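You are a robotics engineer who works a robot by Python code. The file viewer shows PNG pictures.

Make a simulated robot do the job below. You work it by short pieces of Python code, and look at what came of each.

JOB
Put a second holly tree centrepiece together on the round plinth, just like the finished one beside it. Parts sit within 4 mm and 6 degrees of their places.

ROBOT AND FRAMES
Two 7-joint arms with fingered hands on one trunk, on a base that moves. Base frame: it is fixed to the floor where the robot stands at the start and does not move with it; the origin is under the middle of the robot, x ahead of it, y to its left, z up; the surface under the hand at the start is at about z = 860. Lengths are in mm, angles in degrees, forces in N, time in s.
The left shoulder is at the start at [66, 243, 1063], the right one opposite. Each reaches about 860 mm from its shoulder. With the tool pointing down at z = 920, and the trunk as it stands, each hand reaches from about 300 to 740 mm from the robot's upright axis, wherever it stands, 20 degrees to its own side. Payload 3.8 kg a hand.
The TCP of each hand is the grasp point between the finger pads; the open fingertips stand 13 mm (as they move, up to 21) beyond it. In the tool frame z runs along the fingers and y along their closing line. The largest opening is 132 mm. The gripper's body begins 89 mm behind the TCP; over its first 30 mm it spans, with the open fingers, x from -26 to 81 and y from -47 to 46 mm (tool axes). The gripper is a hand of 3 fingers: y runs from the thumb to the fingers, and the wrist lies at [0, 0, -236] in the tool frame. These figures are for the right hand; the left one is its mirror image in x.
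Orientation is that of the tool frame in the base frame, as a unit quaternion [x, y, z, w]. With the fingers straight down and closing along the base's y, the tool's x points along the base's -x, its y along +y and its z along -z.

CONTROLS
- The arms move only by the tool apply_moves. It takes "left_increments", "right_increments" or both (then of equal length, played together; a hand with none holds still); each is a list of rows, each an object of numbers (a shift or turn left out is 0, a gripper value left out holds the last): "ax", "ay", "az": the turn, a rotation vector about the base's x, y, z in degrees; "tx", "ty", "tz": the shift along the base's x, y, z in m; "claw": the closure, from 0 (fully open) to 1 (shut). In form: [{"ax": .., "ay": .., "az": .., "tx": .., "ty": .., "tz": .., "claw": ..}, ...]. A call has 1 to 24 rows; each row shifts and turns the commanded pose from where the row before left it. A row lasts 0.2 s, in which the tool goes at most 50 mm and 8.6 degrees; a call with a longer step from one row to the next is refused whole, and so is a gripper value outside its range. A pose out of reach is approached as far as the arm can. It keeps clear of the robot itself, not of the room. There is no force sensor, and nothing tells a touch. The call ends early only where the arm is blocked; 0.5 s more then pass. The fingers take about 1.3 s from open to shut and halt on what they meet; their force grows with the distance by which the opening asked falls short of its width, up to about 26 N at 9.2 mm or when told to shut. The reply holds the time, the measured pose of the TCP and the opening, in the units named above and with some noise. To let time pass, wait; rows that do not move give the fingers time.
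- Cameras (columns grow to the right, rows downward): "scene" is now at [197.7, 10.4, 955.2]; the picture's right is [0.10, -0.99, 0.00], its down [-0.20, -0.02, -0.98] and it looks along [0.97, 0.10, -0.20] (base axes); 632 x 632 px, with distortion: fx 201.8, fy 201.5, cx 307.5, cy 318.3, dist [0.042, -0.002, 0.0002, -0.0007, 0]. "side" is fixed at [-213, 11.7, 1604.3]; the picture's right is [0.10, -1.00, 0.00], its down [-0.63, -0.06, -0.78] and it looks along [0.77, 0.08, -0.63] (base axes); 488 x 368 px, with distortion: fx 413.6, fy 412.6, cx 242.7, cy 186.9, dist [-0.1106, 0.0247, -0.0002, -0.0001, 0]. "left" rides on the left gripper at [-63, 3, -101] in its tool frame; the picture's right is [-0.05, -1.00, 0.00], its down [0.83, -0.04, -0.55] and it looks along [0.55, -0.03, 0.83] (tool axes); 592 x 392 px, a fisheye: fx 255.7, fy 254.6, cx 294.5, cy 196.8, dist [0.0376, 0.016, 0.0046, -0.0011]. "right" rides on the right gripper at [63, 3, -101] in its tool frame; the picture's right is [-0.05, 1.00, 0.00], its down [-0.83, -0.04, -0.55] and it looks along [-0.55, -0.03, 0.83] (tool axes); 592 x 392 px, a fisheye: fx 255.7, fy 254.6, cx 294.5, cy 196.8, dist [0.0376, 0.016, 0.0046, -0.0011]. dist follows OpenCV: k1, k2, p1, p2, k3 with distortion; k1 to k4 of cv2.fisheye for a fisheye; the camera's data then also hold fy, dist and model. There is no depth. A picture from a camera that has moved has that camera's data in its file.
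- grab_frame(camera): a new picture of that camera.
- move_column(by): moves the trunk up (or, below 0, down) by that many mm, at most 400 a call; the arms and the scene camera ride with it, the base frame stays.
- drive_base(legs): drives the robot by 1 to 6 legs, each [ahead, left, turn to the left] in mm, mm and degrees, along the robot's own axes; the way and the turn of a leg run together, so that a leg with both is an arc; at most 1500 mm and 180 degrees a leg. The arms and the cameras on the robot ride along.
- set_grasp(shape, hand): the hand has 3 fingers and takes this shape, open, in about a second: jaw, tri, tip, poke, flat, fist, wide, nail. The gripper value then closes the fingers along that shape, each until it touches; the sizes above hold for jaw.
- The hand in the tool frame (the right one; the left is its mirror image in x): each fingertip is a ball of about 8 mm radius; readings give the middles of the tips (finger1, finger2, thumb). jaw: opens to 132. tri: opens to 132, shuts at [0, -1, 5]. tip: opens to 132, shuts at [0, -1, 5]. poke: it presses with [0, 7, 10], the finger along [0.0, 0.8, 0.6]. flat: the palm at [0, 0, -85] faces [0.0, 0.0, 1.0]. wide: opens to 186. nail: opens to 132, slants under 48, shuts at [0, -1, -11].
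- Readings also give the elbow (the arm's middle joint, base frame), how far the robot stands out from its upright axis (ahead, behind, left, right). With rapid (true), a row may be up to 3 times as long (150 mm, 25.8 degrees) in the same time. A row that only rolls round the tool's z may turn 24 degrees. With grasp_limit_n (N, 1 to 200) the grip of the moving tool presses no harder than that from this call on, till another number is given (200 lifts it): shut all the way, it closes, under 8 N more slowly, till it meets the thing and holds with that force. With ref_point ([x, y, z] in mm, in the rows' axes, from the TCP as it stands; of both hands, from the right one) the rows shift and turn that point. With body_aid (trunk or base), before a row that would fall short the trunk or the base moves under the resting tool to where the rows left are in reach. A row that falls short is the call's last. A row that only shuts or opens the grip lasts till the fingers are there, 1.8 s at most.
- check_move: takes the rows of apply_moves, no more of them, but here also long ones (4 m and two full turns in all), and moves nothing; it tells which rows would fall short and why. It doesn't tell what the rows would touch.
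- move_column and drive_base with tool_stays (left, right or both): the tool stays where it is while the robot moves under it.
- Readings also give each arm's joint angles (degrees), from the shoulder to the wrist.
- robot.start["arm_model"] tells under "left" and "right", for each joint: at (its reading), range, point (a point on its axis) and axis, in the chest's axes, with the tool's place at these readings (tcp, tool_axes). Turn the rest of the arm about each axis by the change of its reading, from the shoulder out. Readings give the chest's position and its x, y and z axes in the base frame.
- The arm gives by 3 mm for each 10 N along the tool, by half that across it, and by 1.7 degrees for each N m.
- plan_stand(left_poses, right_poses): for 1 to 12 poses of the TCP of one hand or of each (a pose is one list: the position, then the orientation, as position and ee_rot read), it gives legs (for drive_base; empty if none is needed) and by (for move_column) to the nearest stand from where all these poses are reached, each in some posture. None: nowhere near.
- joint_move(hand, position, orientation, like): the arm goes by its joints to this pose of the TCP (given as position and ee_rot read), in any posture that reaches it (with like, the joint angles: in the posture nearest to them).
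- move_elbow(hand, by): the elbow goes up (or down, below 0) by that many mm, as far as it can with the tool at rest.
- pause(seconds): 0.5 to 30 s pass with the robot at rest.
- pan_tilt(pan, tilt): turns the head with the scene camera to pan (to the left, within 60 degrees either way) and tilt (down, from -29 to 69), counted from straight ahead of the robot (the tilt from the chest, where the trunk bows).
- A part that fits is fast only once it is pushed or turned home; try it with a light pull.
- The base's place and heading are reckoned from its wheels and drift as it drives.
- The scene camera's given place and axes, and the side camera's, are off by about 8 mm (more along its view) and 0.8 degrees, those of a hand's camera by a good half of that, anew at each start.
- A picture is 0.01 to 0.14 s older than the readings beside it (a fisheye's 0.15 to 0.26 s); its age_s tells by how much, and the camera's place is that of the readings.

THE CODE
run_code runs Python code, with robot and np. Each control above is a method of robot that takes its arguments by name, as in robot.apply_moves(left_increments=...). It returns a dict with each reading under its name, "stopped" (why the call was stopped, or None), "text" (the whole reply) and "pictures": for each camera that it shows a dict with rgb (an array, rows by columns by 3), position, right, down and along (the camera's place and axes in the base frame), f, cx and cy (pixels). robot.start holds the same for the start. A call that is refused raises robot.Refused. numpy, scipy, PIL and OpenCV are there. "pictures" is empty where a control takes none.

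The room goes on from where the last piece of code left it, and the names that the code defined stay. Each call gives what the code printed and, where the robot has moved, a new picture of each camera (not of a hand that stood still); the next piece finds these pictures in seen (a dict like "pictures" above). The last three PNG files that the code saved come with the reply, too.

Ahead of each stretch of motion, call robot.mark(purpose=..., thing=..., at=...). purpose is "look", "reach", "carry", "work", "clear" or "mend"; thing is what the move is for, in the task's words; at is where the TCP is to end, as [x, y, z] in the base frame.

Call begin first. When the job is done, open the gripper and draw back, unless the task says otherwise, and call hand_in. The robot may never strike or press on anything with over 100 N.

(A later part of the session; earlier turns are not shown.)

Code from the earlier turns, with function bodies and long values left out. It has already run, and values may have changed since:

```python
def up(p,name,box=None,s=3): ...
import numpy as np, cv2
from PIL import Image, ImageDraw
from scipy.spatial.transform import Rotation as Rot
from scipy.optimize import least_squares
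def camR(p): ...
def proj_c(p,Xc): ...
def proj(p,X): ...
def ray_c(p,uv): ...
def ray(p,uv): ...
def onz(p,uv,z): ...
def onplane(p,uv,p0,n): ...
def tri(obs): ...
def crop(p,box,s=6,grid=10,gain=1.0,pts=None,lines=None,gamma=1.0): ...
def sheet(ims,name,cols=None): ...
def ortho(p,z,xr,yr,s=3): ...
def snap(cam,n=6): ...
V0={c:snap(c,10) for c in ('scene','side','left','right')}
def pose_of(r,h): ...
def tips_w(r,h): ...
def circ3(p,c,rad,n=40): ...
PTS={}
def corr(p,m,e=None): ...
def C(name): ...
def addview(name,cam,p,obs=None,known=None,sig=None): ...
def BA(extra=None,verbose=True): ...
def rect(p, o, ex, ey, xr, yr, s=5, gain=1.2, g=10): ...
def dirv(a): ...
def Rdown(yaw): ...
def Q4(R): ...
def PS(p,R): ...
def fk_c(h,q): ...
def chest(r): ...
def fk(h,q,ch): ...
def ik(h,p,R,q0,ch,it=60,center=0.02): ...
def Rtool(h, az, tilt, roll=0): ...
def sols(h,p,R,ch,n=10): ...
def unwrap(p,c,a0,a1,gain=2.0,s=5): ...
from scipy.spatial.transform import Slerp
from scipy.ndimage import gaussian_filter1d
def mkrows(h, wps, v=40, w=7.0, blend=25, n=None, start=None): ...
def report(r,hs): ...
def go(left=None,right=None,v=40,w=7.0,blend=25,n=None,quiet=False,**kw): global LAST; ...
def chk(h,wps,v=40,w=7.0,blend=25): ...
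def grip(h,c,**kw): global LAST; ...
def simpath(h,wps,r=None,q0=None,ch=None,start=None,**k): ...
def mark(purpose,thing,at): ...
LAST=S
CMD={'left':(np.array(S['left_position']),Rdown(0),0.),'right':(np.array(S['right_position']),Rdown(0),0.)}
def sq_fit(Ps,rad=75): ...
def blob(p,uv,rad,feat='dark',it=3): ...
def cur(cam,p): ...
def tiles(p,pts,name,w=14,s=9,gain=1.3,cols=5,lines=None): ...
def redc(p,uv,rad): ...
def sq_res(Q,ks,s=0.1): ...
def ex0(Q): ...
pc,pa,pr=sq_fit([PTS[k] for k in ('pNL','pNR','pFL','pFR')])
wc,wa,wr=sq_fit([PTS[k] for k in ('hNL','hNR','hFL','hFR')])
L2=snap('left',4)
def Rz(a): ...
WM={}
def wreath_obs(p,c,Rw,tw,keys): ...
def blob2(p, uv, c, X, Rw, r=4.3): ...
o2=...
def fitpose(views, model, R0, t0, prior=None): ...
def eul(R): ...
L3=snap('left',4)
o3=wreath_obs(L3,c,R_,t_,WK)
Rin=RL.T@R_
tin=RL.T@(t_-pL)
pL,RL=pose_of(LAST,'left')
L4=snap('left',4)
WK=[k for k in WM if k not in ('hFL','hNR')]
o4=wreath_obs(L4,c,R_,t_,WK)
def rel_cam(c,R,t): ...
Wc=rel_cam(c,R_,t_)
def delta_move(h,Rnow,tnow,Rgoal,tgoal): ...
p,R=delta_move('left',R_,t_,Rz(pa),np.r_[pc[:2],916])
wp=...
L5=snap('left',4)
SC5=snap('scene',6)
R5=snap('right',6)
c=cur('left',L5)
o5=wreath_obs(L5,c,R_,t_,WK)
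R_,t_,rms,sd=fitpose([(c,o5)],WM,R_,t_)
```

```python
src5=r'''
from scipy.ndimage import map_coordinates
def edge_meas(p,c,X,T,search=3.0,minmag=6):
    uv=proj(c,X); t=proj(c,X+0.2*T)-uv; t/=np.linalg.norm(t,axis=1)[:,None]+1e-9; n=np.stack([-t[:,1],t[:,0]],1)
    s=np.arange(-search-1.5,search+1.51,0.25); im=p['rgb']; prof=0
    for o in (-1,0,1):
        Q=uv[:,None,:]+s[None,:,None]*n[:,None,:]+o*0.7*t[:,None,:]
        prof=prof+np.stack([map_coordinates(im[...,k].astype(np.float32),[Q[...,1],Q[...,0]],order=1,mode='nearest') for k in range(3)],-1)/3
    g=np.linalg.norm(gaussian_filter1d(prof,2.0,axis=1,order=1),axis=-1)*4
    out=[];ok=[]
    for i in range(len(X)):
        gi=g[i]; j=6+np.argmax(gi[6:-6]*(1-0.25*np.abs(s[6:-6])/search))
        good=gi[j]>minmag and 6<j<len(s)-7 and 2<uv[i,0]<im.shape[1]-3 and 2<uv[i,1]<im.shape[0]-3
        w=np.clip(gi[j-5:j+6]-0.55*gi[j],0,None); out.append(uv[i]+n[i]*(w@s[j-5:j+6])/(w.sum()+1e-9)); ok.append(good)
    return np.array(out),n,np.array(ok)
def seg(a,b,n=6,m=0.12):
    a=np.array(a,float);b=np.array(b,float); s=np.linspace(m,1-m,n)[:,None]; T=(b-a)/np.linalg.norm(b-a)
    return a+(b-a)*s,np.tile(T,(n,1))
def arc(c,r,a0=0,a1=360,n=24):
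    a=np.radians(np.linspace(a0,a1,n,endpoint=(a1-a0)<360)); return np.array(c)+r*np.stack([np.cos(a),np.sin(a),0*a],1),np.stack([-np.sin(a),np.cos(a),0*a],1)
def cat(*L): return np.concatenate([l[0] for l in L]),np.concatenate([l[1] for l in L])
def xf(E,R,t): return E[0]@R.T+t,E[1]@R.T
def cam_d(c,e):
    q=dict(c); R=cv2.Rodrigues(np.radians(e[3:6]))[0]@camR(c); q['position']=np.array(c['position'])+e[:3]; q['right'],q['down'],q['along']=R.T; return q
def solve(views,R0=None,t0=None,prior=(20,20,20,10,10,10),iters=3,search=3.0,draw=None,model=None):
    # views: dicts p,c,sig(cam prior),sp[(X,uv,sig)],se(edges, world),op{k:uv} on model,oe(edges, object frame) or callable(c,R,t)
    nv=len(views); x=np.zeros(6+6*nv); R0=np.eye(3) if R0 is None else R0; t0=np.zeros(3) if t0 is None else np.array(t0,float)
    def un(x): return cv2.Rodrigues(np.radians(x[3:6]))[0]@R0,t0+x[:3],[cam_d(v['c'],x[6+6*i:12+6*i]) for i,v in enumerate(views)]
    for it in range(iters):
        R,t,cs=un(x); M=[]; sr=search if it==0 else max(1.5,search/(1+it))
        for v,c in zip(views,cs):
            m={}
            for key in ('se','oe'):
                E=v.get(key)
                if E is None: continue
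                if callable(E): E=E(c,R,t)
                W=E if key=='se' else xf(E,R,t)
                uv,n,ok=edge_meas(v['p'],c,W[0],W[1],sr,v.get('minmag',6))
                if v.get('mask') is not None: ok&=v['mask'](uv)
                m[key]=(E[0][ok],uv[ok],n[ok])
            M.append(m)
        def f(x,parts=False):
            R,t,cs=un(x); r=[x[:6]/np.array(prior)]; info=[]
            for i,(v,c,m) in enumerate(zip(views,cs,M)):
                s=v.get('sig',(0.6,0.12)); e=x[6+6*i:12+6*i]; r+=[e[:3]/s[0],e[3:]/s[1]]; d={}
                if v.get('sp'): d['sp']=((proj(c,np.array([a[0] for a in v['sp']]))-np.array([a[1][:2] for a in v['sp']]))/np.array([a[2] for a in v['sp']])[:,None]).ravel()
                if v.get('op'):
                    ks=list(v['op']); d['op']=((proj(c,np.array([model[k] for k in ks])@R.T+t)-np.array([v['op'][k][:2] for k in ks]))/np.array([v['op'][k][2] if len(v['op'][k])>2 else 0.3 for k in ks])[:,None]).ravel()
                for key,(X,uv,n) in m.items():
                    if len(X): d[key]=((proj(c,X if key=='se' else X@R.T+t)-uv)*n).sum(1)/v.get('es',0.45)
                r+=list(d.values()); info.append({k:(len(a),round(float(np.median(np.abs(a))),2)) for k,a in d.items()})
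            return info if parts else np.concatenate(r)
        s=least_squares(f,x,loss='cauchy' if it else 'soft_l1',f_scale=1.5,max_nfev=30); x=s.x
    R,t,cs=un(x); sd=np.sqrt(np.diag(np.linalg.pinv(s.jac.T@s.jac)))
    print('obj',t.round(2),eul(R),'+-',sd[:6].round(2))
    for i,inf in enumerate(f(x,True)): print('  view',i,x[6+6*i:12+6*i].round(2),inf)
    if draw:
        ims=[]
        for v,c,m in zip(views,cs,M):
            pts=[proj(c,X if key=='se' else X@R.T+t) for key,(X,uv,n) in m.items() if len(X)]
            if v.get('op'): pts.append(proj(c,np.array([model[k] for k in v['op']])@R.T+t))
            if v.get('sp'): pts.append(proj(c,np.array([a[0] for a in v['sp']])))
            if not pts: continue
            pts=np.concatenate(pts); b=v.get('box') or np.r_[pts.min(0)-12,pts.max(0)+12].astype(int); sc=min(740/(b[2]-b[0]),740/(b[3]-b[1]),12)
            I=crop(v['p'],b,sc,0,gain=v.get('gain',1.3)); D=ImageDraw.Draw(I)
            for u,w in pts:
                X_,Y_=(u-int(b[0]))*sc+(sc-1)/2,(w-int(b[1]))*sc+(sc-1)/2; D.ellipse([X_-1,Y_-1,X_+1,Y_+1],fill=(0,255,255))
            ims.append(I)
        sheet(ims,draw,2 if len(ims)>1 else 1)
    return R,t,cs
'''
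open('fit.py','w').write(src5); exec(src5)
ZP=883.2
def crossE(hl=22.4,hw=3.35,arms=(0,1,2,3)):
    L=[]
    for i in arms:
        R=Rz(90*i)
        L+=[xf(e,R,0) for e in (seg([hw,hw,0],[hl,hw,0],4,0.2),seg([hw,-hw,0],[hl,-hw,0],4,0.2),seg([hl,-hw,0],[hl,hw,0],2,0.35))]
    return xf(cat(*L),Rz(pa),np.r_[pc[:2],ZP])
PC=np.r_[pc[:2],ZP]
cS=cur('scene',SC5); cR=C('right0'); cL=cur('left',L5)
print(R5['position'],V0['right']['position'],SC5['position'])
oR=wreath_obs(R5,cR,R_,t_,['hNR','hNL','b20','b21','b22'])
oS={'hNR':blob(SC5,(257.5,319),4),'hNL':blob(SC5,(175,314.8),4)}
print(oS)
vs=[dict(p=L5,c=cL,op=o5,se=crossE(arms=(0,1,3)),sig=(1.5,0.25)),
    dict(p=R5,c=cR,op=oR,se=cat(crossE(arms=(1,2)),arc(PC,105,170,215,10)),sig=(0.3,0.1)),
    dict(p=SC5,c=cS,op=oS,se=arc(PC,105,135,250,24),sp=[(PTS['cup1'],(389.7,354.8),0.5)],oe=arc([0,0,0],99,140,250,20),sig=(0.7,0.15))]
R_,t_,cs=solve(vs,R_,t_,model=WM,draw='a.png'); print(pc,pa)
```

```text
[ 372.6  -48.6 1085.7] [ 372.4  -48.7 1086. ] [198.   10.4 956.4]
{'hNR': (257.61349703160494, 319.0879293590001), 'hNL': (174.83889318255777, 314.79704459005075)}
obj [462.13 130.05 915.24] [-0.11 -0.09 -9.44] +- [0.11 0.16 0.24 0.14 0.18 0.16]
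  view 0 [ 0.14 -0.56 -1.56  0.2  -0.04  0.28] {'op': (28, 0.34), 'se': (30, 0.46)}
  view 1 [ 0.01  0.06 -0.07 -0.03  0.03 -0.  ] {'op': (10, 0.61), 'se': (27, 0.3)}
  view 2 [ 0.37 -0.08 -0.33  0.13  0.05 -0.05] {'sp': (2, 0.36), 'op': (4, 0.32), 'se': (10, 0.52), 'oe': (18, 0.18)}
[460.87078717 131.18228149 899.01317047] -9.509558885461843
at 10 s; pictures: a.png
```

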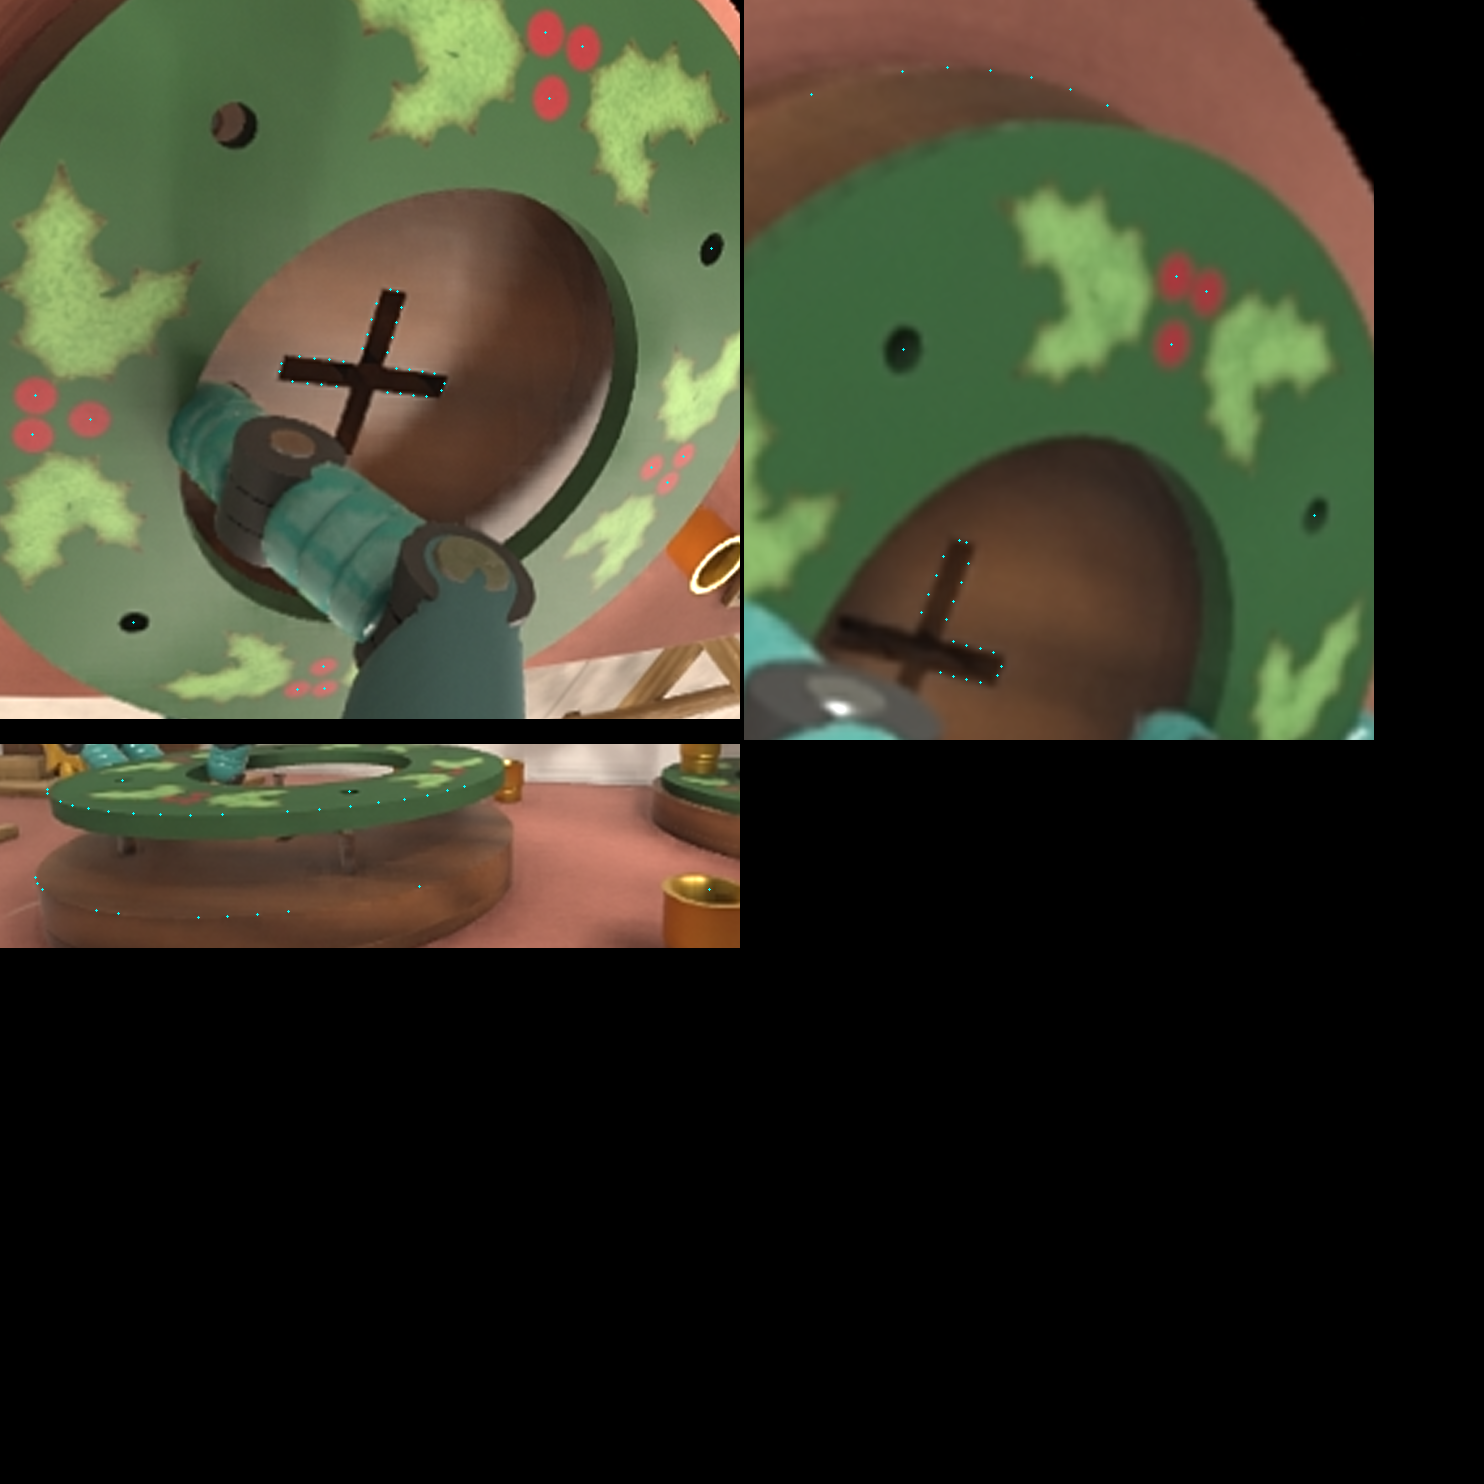

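```python
def wreath_measure(R0,t0,draw='a.png'):
    L=snap('left',4); SC=snap('scene',6); Rr=snap('right',6)
    cL=cur('left',L); cS=cur('scene',SC); cR=C('right0')
    Rl,tl=camR(cL)@Wc[0],cL['position']+camR(cL)@Wc[1]
    oL=wreath_obs(L,cL,Rl,tl,WK)
    Rl,tl,_,_=fitpose([(cL,oL)],WM,Rl,tl); print('left only',tl.round(2),eul(Rl))
    oL=wreath_obs(L,cL,Rl,tl,WK)
    R0,t0=Rl,tl+[0.3,-0.3,-1.5]
    oR=wreath_obs(Rr,cR,R0,t0,['hNR','hNL','b20','b21','b22'])
    oS={k:blob(SC,proj(cS,R0@WM[k]+t0)[0],4) for k in ('hNR','hNL')}
    vs=[dict(p=L,c=cL,op=oL,se=crossE(arms=(0,1,3)),sig=(1.5,0.25)),
        dict(p=Rr,c=cR,op=oR,se=cat(crossE(arms=(1,2)),arc(PC,105,175,215,10)),sig=(0.3,0.1)),
        dict(p=SC,c=cS,op=oS,se=cat(arc(PC,105,135,250,24),arc(PTS['cup1'],15,90,270,10)),oe=arc([0,0,0],99,140,250,20),sig=(0.7,0.15),minmag=3)]
    R,t,cs=solve(vs,R0,t0,model=WM,draw=draw)
    print('offset from goal',(t-PC).round(2),round(eul(R)[2]-pa,2))
    return R,t,L,SC,Rr,cs
p,R=delta_move('left',R_,t_,Rz(pa),np.r_[pc[:2],909.3])
r=go(left=[(p,R,None)],v=4)
R_,t_,L6,SC6,R6,cs=wreath_measure(R_,t_,None)
hole=lambda z:proj(cs[0],arc(R_@WM['hFL']+t_+[0,0,z],3.5,0,360,30)[0])
sheet([crop(L6,(340,52,380,92),16,10,gain=2.2,lines=[proj(cs[0],arc(PTS['pFL'],2.5,0,360,30)[0]),hole(0),hole(-8)]),crop(SC6,(160,300,280,360),7,gain=1.6)],'a.png')
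```

```text
t 11.2 stopped None
left [471.3 205.6 910. ] err [-0.3 -0.7 -0.6] [-0.2  -0.18  0.13] w 41.4 tips [[-12.2, 28.0, 4.8], [12.6, 27.9, 4.8], [0.4, -28.8, 3.7]] q [-30.0, 146.6, 58.4, 104.0, -60.7, 69.5, -47.3] elbow [272.4, 407.9, 1238.4]
chest [41.0, 0.3, 1074.7] [0.8937, 0.0, -0.4487] base [-1.1, -0.1, -0.2] out [560.0, 280.0, 488.0, 394.0]
left only [459.83 130.66 910.33] [-0.02 -0.07 -9.79]
obj [460.   130.82 909.82] [ 0.23 -0.32 -9.91] +- [0.11 0.17 0.26 0.14 0.22 0.15]
  view 0 [-0.18 -0.27  0.05  0.17 -0.27 -0.11] {'op': (28, 0.25), 'se': (30, 0.61)}
  view 1 [-0.03 -0.05 -0.1  -0.   -0.01  0.03] {'op': (10, 1.16), 'se': (26, 0.38)}
  view 2 [-0.73 -0.59  0.04  0.48  0.   -0.16] {'op': (4, 0.31), 'se': (28, 0.39), 'oe': (20, 0.34)}
offset from goal [-0.87 -0.36 26.62] -0.4
at 11 s; pictures: scene, left, side, a.png
```

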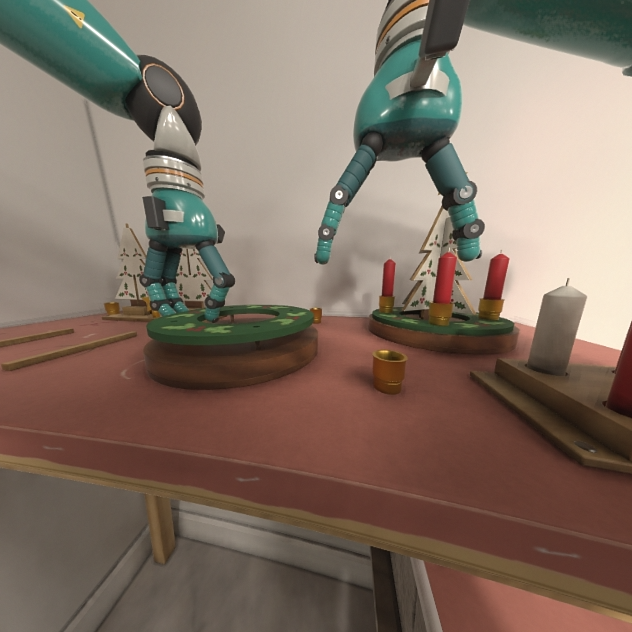

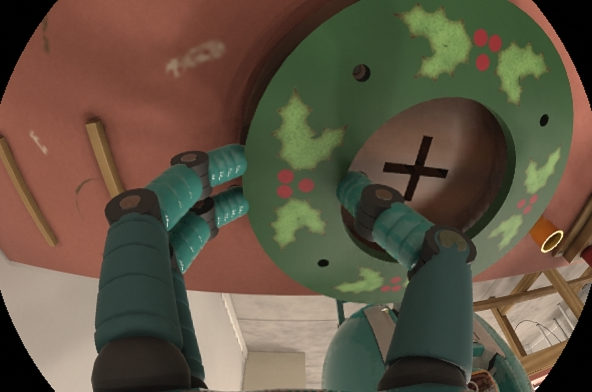

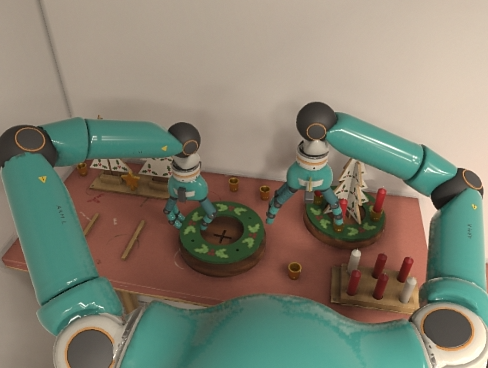

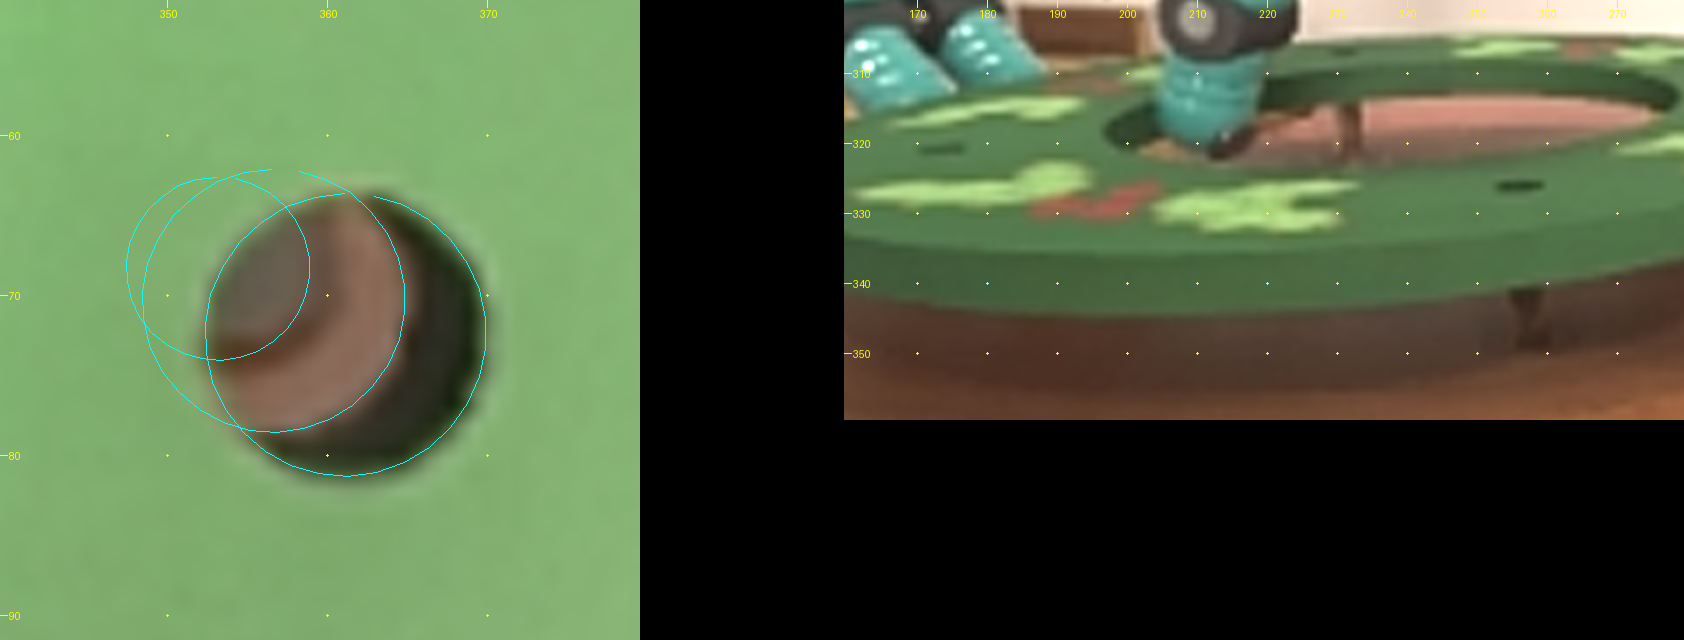

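```python
cL=cur('left',L6); cS=cur('scene',SC6); cR=C('right0')
oL=wreath_obs(L6,cs[0],R_,t_,WK); oR=wreath_obs(R6,cs[1],R_,t_,['hNR','hNL','b20','b21','b22'])
oS={k:blob(SC6,proj(cs[2],R_@WM[k]+t_)[0],4) for k in ('hNR','hNL')}
vs=[dict(p=L6,c=cL,op=oL,se=crossE(hw=3.25,arms=(0,1,3)),sp=[(PTS['pFL'],(354.3,66.6),0.5)],sig=(1.5,0.25)),
    dict(p=R6,c=cR,op=oR,se=cat(crossE(hw=3.25,arms=(1,2)),arc(PC,105,175,215,10)),sig=(0.5,0.1)),
    dict(p=SC6,c=cS,op=oS,se=arc(PC,105,135,250,24),sp=[(PTS['cup1'],(389.7,354.8),0.5),(PTS['pNR']-[0,0,13],(257.4,346.2),0.4)],oe=arc([0,0,0],99,140,250,20),sig=(0.7,0.15),minmag=3)]
R1,t1,cs1=solve(vs,R_,t_,model=WM,draw='a.png'); print((t1-PC).round(2),eul(R1)[2]-pa)
R2,t2,cs2=solve(vs[:1],R_,t_,model=WM); print((t2-PC).round(2),eul(R2)[2]-pa)
for k in ('FL','NL','NR','FR'): print(k,(R1@(WM['h'+k]+[0,0,-8])+t1-PTS['p'+k]).round(2),(R2@(WM['h'+k]+[0,0,-8])+t2-PTS['p'+k]).round(2))
rect(cs1[0],PC,dirv(pa-90),dirv(pa),(-30,30),(-30,30),14,gain=2,g=5).save('b.png')
```

```text
obj [459.96 130.93 909.83] [ 0.17 -0.42 -9.87] +- [0.11 0.17 0.27 0.15 0.23 0.14]
  view 0 [-0.45  0.07  0.04  0.07 -0.35 -0.05] {'sp': (2, 2.38), 'op': (28, 0.29), 'se': (30, 0.29)}
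  view 1 [-0.07 -0.1  -0.26  0.01 -0.05  0.06] {'op': (10, 0.66), 'se': (26, 0.27)}
  view 2 [-0.16 -0.6  -0.11  0.42  0.01 -0.06] {'sp': (4, 0.82), 'op': (4, 0.55), 'se': (17, 0.28), 'oe': (20, 0.4)}
[-0.91 -0.25 26.63] -0.3604411145381565
obj [460.25 131.01 910.14] [-0.06 -0.11 -9.65] +- [0.33 0.3  0.57 0.24 0.24 0.19]
  view 0 [ 0.21  0.61 -0.21 -0.05 -0.02  0.15] {'sp': (2, 1.89), 'op': (28, 0.33), 'se': (30, 0.24)}
[-0.62 -0.17 26.94] -0.14044111453815766
FL [-0.56 -0.62  3.36] [-0.48 -0.32  3.17]
NL [-0.47  0.06  2.59] [-0.46 -0.05  2.97]
NR [-1.14  0.14  2.26] [-0.73 -0.04  3.07]
FR [-1.22 -0.53  3.04] [-0.74 -0.31  3.28]
at 11 s; pictures: a.png, b.png
```

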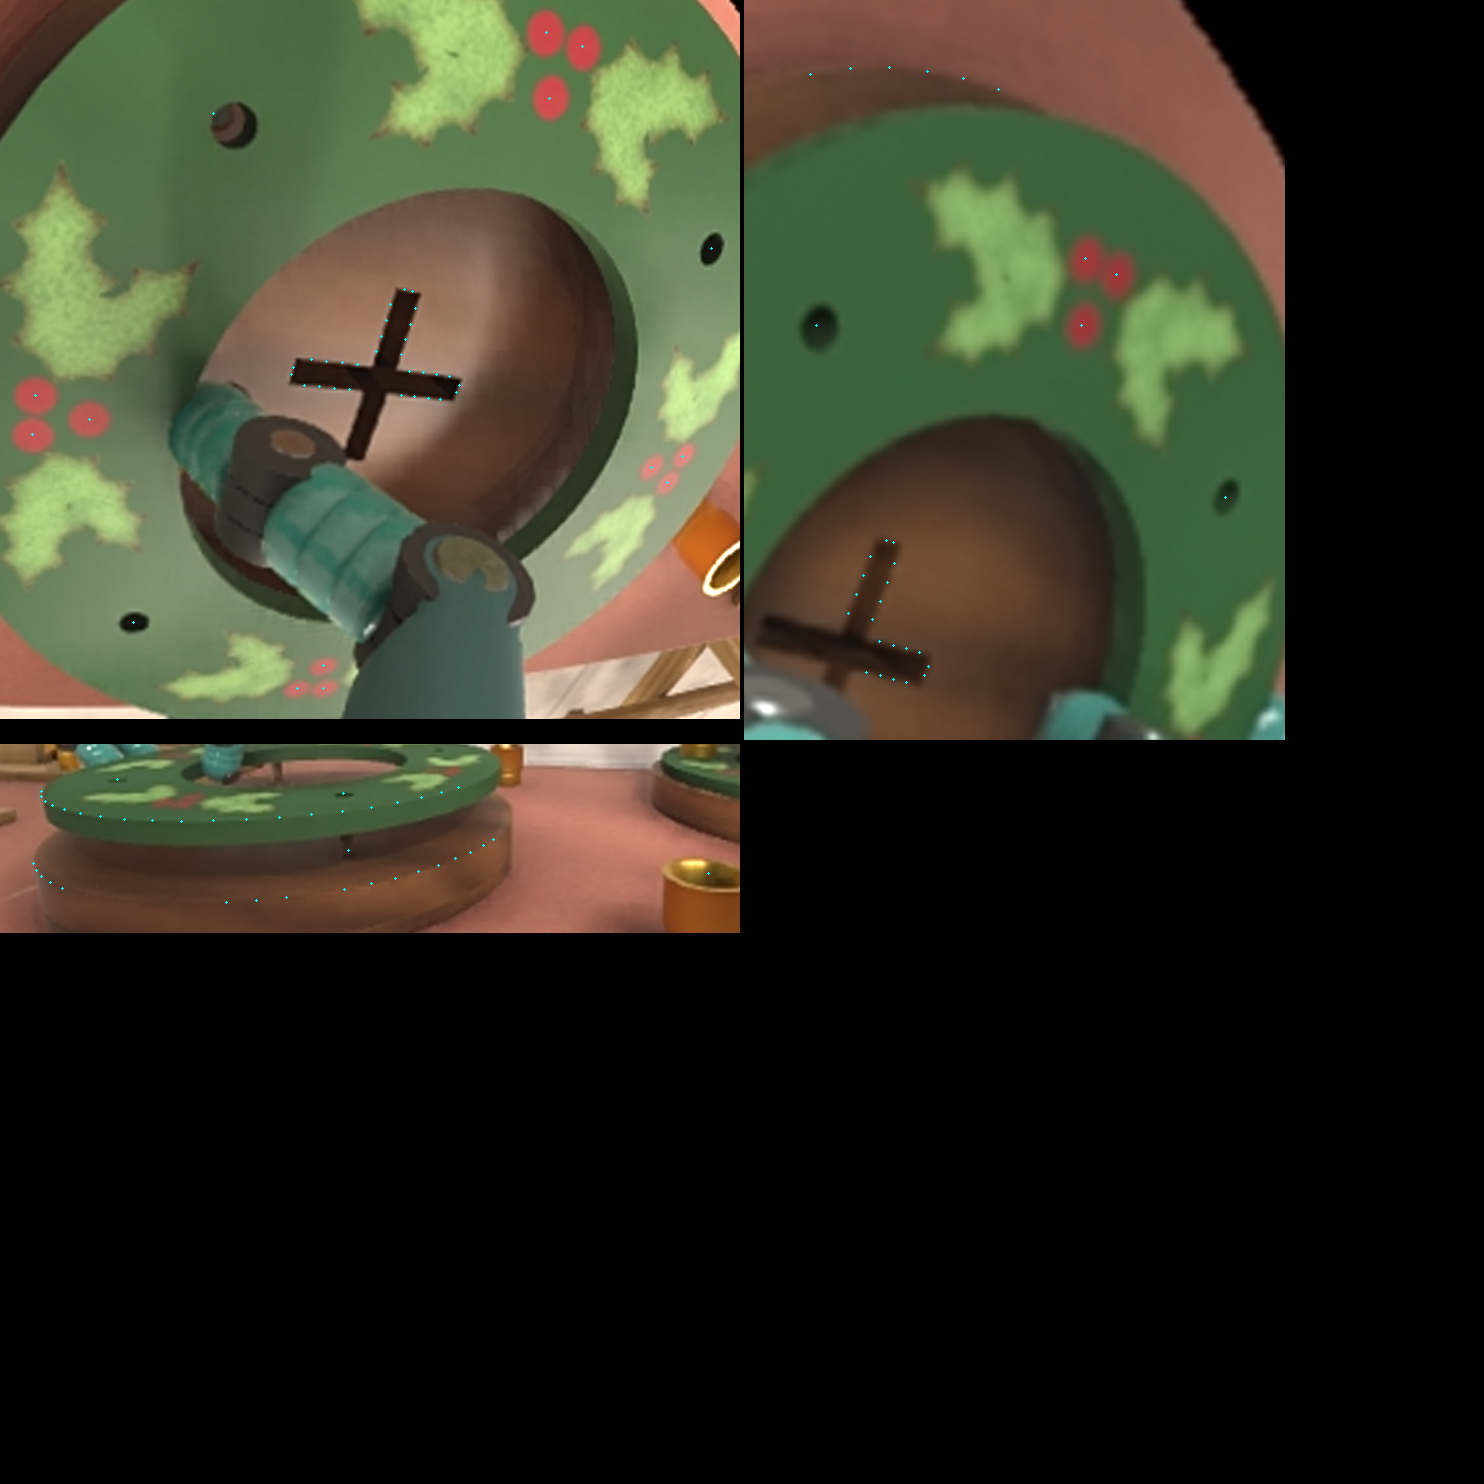

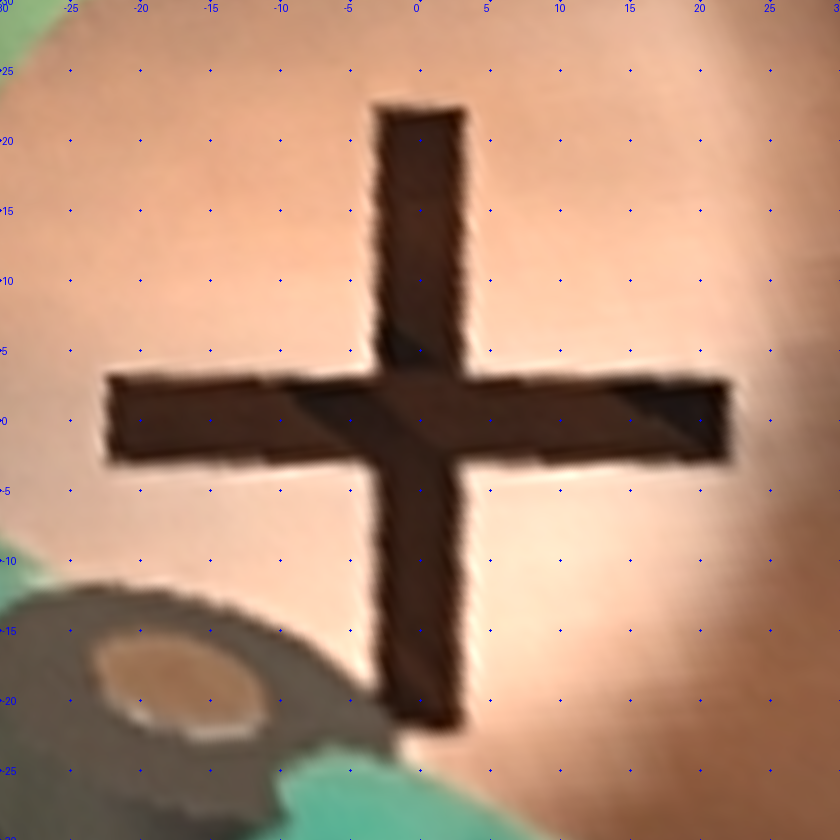

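```python
tm=np.array([459.97,131.0,910.0]); Rm=Rz(-9.68)
p,R=delta_move('left',Rm,tm,Rz(pa),np.r_[pc[:2],902.5])
p1=p.copy(); p1[2]=CMD['left'][0][2]-1.2
r=go(left=[(p1,R,None),(p,R,None)],v=2.5,blend=0)
L7=snap('left',4); cL=cur('left',L7)
Rl,tl=camR(cL)@Wc[0],cL['position']+camR(cL)@Wc[1]
oL=wreath_obs(L7,cL,Rl,tl,WK); Rl,tl,rms,_=fitpose([(cL,oL)],WM,Rl,tl); print(tl.round(2),eul(Rl),rms)
W2=rel_cam(cL,Rl,tl); print('in-hand change',eul(Wc[0].T@W2[0]),(W2[1]-Wc[1]).round(2))
R2,t2,cs2=solve([dict(p=L7,c=cL,op=oL,se=crossE(hl=22.3,hw=3.2),sig=(1.5,0.25))],Rl,tl,model=WM); print((t2-PC).round(2),eul(R2)[2]-pa)
sheet([crop(L7,(340,52,380,92),16,10,gain=2.2),crop(snap('scene'),(140,300,325,370),5,gain=1.6)],'a.png')
```

```text
t 12.9 stopped None
left [473.4 204.9 902.4] err [ 1.1 -1.7 -0.7] [ 0.14 -0.21 -0.04] w 41.3 tips [[-12.2, 28.0, 4.8], [12.6, 27.9, 4.8], [-0.3, -28.7, 3.5]] q [-32.9, 145.9, 61.7, 104.0, -62.9, 70.7, -46.2] elbow [278.4, 415.6, 1228.2]
chest [40.2, 0.2, 1073.4] [0.892, 0.0, -0.4521] base [-1.1, -0.1, -0.2] out [561.0, 280.0, 492.0, 394.0]
[460.17 131.25 902.08] [ 0.24  0.31 -9.66] 1.1267049107311422
in-hand change [ 0.38  0.2  -0.09] [ 0.11 -0.07  0.27]
obj [460.73 131.5  901.14] [ 0.28  0.24 -9.7 ] +- [0.37 0.35 0.61 0.25 0.24 0.19]
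  view 0 [ 0.5   0.16 -0.74  0.04 -0.07 -0.04] {'op': (28, 0.43), 'se': (40, 0.21)}
[-0.14  0.32 17.94] -0.1904411145381566
at 13 s; pictures: scene, left, side, a.png
```

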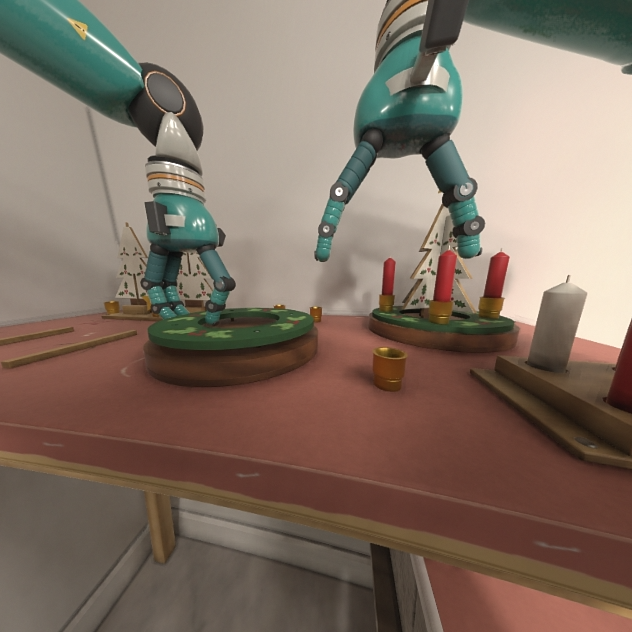

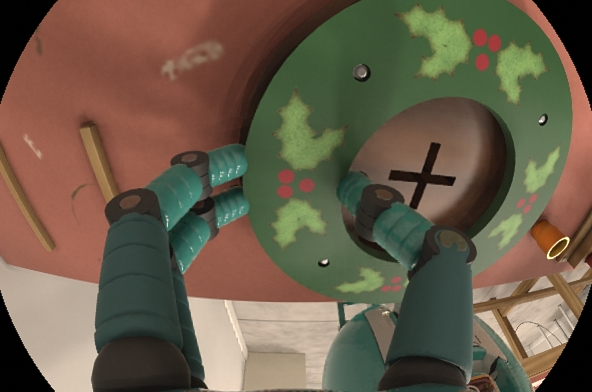

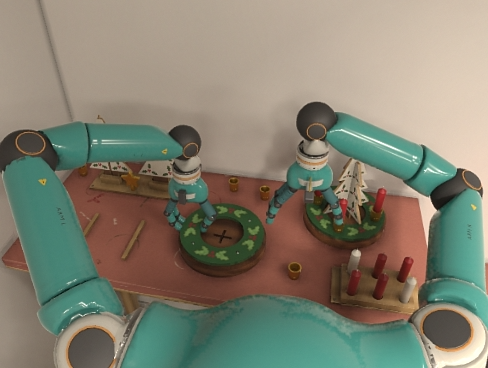

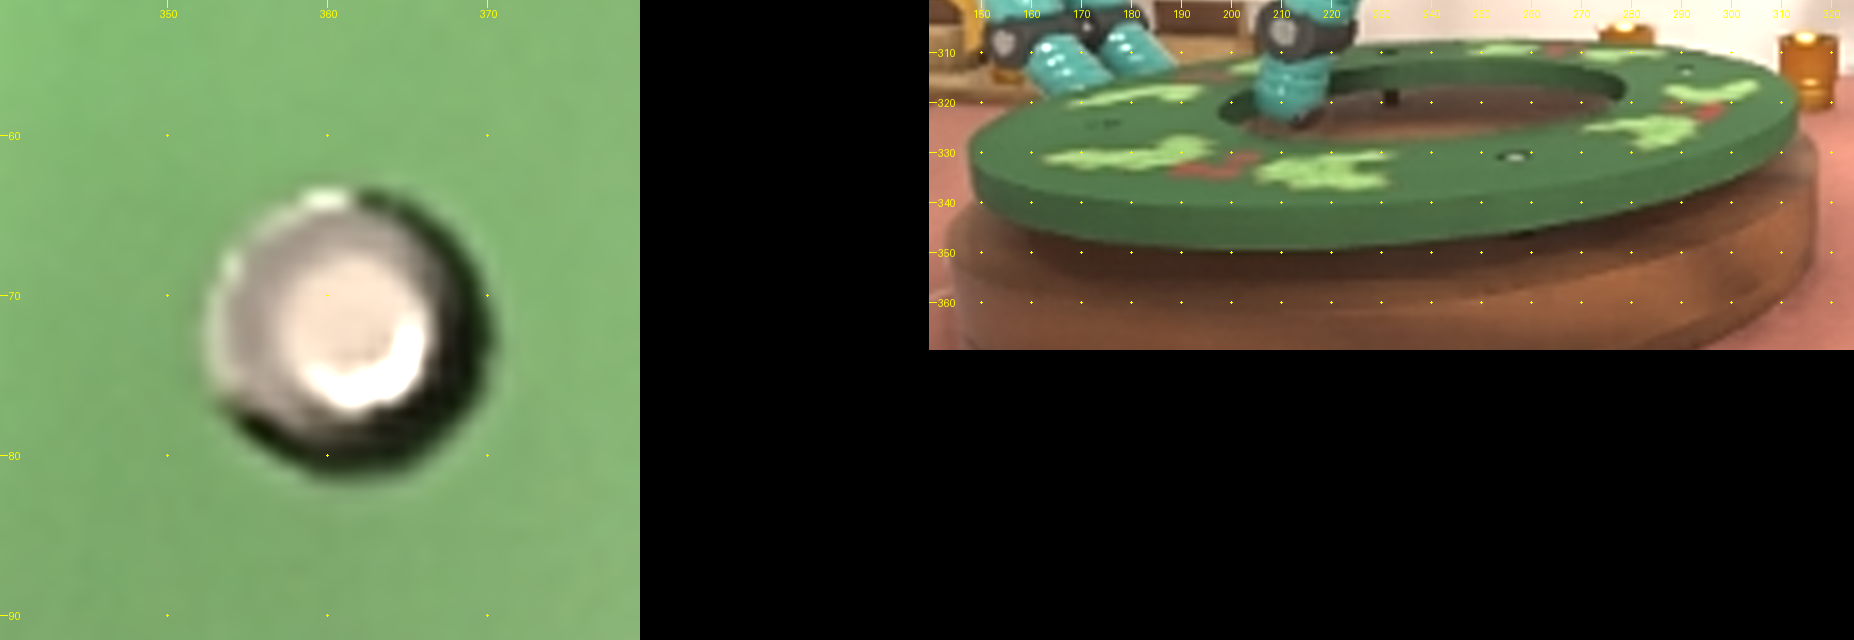

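```python
r=go(left=[(CMD['left'][0]+[0,0,-7.2],None,None)],v=3)
def wl():
    L=snap('left',4); cL=cur('left',L); ks=[k for k in WK if k[0]=='b']
    Rl,tl=Rz(pa),PC+[0,0,10]
    for _ in range(3):
        oL=wreath_obs(L,cL,Rl,tl,ks); Rl,tl,rms,_=fitpose([(cL,oL)],WM,Rl,tl)
    R2,t2,cs2=solve([dict(p=L,c=cL,op=oL,se=crossE(hl=22.3,hw=3.2),sig=(1.5,0.25))],Rl,tl,model=WM); print(rms,(t2-PC).round(2),eul(R2)[2]-pa)
    return L,cs2[0],R2,t2
_=wl()
mark('clear','wreath',CMD['left'][0]+[0,0,60])
r=grip('left',0.52)
L8,c8,R_,t_=wl()
SC8=snap('scene'); crop(SC8,(135,295,330,395),7.5,gain=1.5).save('a.png')
```

```text
t 14.1 stopped None
left [473.  206.  898.4] err [ 0.7 -0.6  2.5] [ 0.03 -0.2  -0.04] w 41.6 tips [[-12.2, 28.0, 4.8], [12.6, 27.9, 4.8], [0.5, -29.1, 3.1]] q [-33.3, 146.2, 61.3, 104.0, -63.3, 69.9, -46.1] elbow [278.3, 411.1, 1224.2]
chest [39.9, 0.3, 1073.4] [0.8921, 0.0001, -0.4518] base [-1.1, -0.1, -0.2] out [561.0, 280.0, 491.0, 394.0]
obj [461.17 131.14 895.65] [ 0.33  0.09 -9.66] +- [0.39 0.37 0.62 0.25 0.24 0.19]
  view 0 [-0.78 -0.18 -1.3   0.07 -0.03  0.01] {'op': (24, 0.34), 'se': (38, 0.18)}
0.4804674918090567 [ 0.3  -0.04 12.45] -0.15044111453815745
t 15.6 stopped None
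left [473.  206.1 897.9] err [ 0.7 -0.5  2. ] [-0.42 -0.05 -0.04] w 67.6 tips [[-12.6, 39.4, 5.2], [11.8, 40.2, 5.2], [0.4, -45.1, 4.3]] q [-33.5, 146.0, 61.4, 104.0, -63.1, 69.7, -46.3] elbow [276.7, 414.6, 1225.0]
chest [39.9, 0.4, 1073.4] [0.8921, 0.0, -0.4519] base [-1.1, -0.1, -0.2] out [561.0, 280.0, 492.0, 394.0]
obj [461.12 131.64 891.28] [-0.21  0.02 -9.51] +- [0.45 0.46 0.7  0.25 0.25 0.2 ]
  view 0 [-0.1   0.02 -0.25  0.04 -0.03 -0.02] {'op': (24, 0.34), 'se': (31, 0.34)}
0.4856909291555814 [0.25 0.46 8.08] -0.00044111453815709467
at 16 s; pictures: scene, left, side, a.png
```

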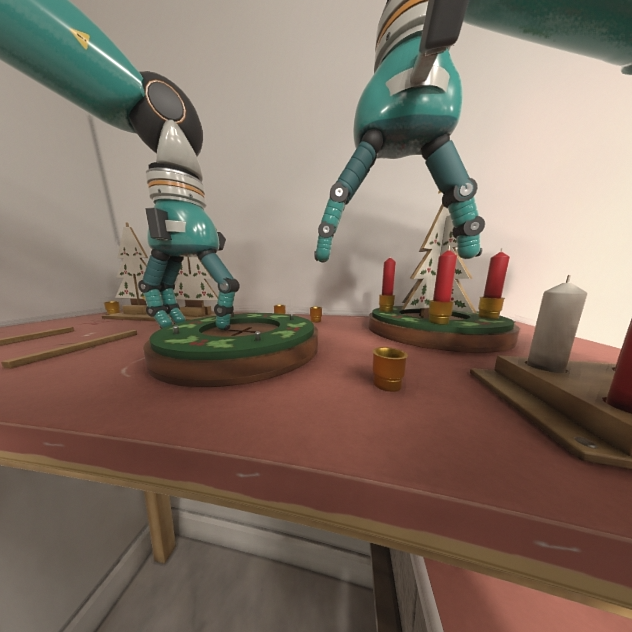

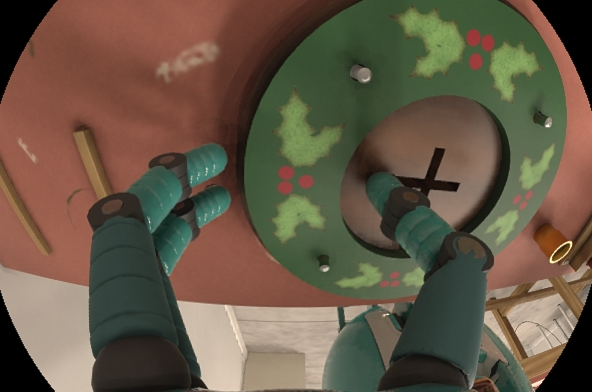

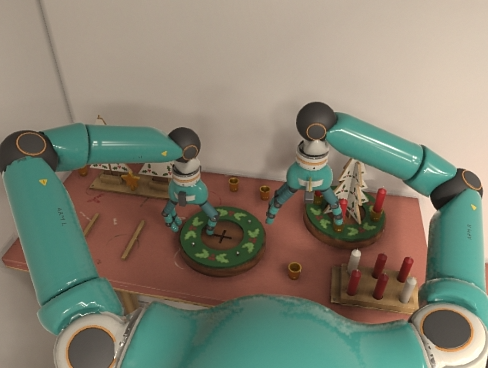

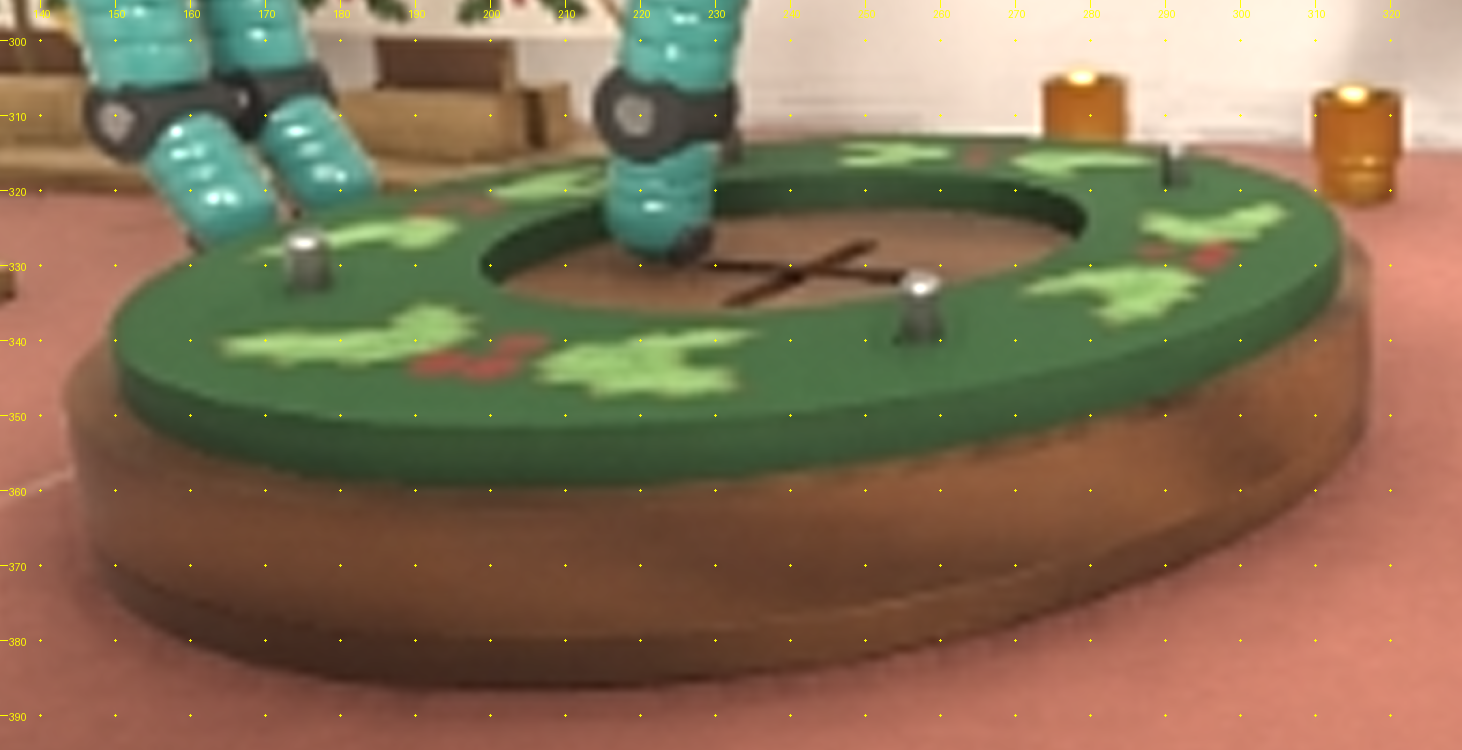

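```python
a1=(PTS['A1L']+PTS['A1R'])/2; a3=(PTS['A3L']+PTS['A3R'])/2; b1=PTS['B1L']; print(a1,a3)
AZ=84.5
gA=np.array([658.0,329.7,1032.])
RA=Rdown(AZ)
wp=[(CMD['left'][0]+[0,0,70],None,0.55),([520,270,1075],Rdown(35),0.6),(gA+[0,0,45],RA,0.7)]
chk('left',wp)
simpath('left',wp)
qA=ik('left',gA+[0,0,45],RA,[124,58,-73,43,-87,107,8],chest(LAST))
print(qA)
q0=ik('left',CMD['left'][0]+[0,0,90],CMD['left'][1],LAST['left_joint angles'],chest(LAST))[0]; print(q0)
for s in np.linspace(0,1,11):
    p,R,pts,_=fk('left',q0*(1-s)+qA[0]*s,chest(LAST)); print(p.round(),R[:,2].round(2),'elbow',pts[3].round(),'wrist',pts[5].round())
```

```text
[649.46156867 329.6758731  919.61906842] [ 654.10715435  330.46090114 1010.31555811]
18 left hand would fall short: row 11, 12, 13, 14, 15, 16, 17, 18 (row 11: joint 2 at its end (1 is at the shoulder); short by 10.0 mm and 3.0 degrees; another posture of the arm reaches the last pose; with body_aid the robot looks for a place from which the rows are in reach)
left fingertips at the last pose, as now bent (base frame): [[619.0, 345.0, 1072.0], [617.0, 321.0, 1072.0], [703.0, 325.0, 1073.0]]
0 [472. 207. 909.] [-33. 146.  63. 103. -63.  72. -46.] e0.0 [ 276.  415. 1226.] 1
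3 [481. 218. 986.] [-28. 144.  67.  96. -58.  83. -43.] e0.0 [ 262.  418. 1242.] 3
6 [ 502.  247. 1035.] [-25. 145.  66.  86. -56.  91. -32.] e0.0 [ 257.  415. 1251.] 2
9 [ 530.  274. 1075.] [-27. 147.  71.  72. -57.  99. -20.] e0.0 [ 267.  404. 1249.] 0
10 [ 548.  282. 1075.] [-48. 147. 105.  66. -76. 111. -12.] e24.2 [ 294.  414. 1197.] 0
11 [ 566.  290. 1076.] [-49. 147. 105.  61. -78. 110.  -8.] e56.6 [ 294.  414. 1196.] 0
12 [ 584.  298. 1076.] [-49. 147. 105.  56. -80. 109.  -4.] e87.2 [ 294.  414. 1195.] 0
13 [ 602.  305. 1076.] [-49. 147. 105.  51. -81. 108.  -1.] e115.1 [ 294.  414. 1195.] 0
14 [ 620.  313. 1076.] [-49. 147. 105.  47. -83. 107.   3.] e140.3 [ 294.  414. 1195.] 0
15 [ 638.  321. 1077.] [-49. 147. 105.  44. -84. 105.   8.] e163.1 [ 294.  414. 1195.] 0
16 [ 652.  327. 1077.] [-49. 147. 105.  42. -85. 104.  12.] e181.1 [ 294.  414. 1196.] 0
17 [ 658.  330. 1077.] [-49. 147. 105.  41. -86. 103.  14.] e192.0 [ 294.  414. 1196.] 0
(array([134.95667668,  43.95078916, -87.70338695,  10.93880259, -81.40421395, 110.52231122,  -9.08064259]), np.float64(0.08832125170795871), array([ 383.2179608 ,  283.27913566, 1204.8840587 ]), np.float64(4.477688776169714))
[-29.20440134 144.23317315  69.97895873  98.28008545 -58.84433426  84.08425758 -48.11844057]
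[472. 207. 986.] [-0.    0.01 -1.  ] elbow [ 264.  418. 1240.] wrist [ 473.  205. 1222.]
[ 511.  333. 1055.] [ 0.16  0.02 -0.99] elbow [ 208.  460. 1251.] wrist [ 474.  328. 1288.]
[ 507.  455. 1091.] [ 0.26 -0.01 -0.97] elbow [ 163.  499. 1233.] wrist [ 446.  458. 1319.]
[ 487.  550. 1075.] [ 0.31 -0.1  -0.95] elbow [ 139.  531. 1191.] wrist [ 414.  573. 1299.]
[ 479.  599. 1019.] [ 0.31 -0.23 -0.92] elbow [ 144.  548. 1138.] wrist [ 406.  653. 1237.]
[495. 597. 949.] [ 0.25 -0.37 -0.9 ] elbow [ 178.  547. 1090.] wrist [ 435.  684. 1161.]
[531. 553. 896.] [ 0.15 -0.47 -0.87] elbow [ 233.  525. 1061.] wrist [ 494.  664. 1101.]
[574. 488. 876.] [ 0.03 -0.49 -0.87] elbow [ 295.  483. 1059.] wrist [ 567.  604. 1082.]
[614. 423. 899.] [-0.07 -0.41 -0.91] elbow [ 349.  425. 1086.] wrist [ 631.  520. 1114.]
[645. 370. 965.] [-0.09 -0.23 -0.97] elbow [ 381.  356. 1138.] wrist [ 667.  425. 1194.]
[ 658.  330. 1077.] [ 0.  0. -1.] elbow [ 383.  283. 1205.] wrist [ 658.  330. 1313.]
at 16 s; pictures: scene, side
```

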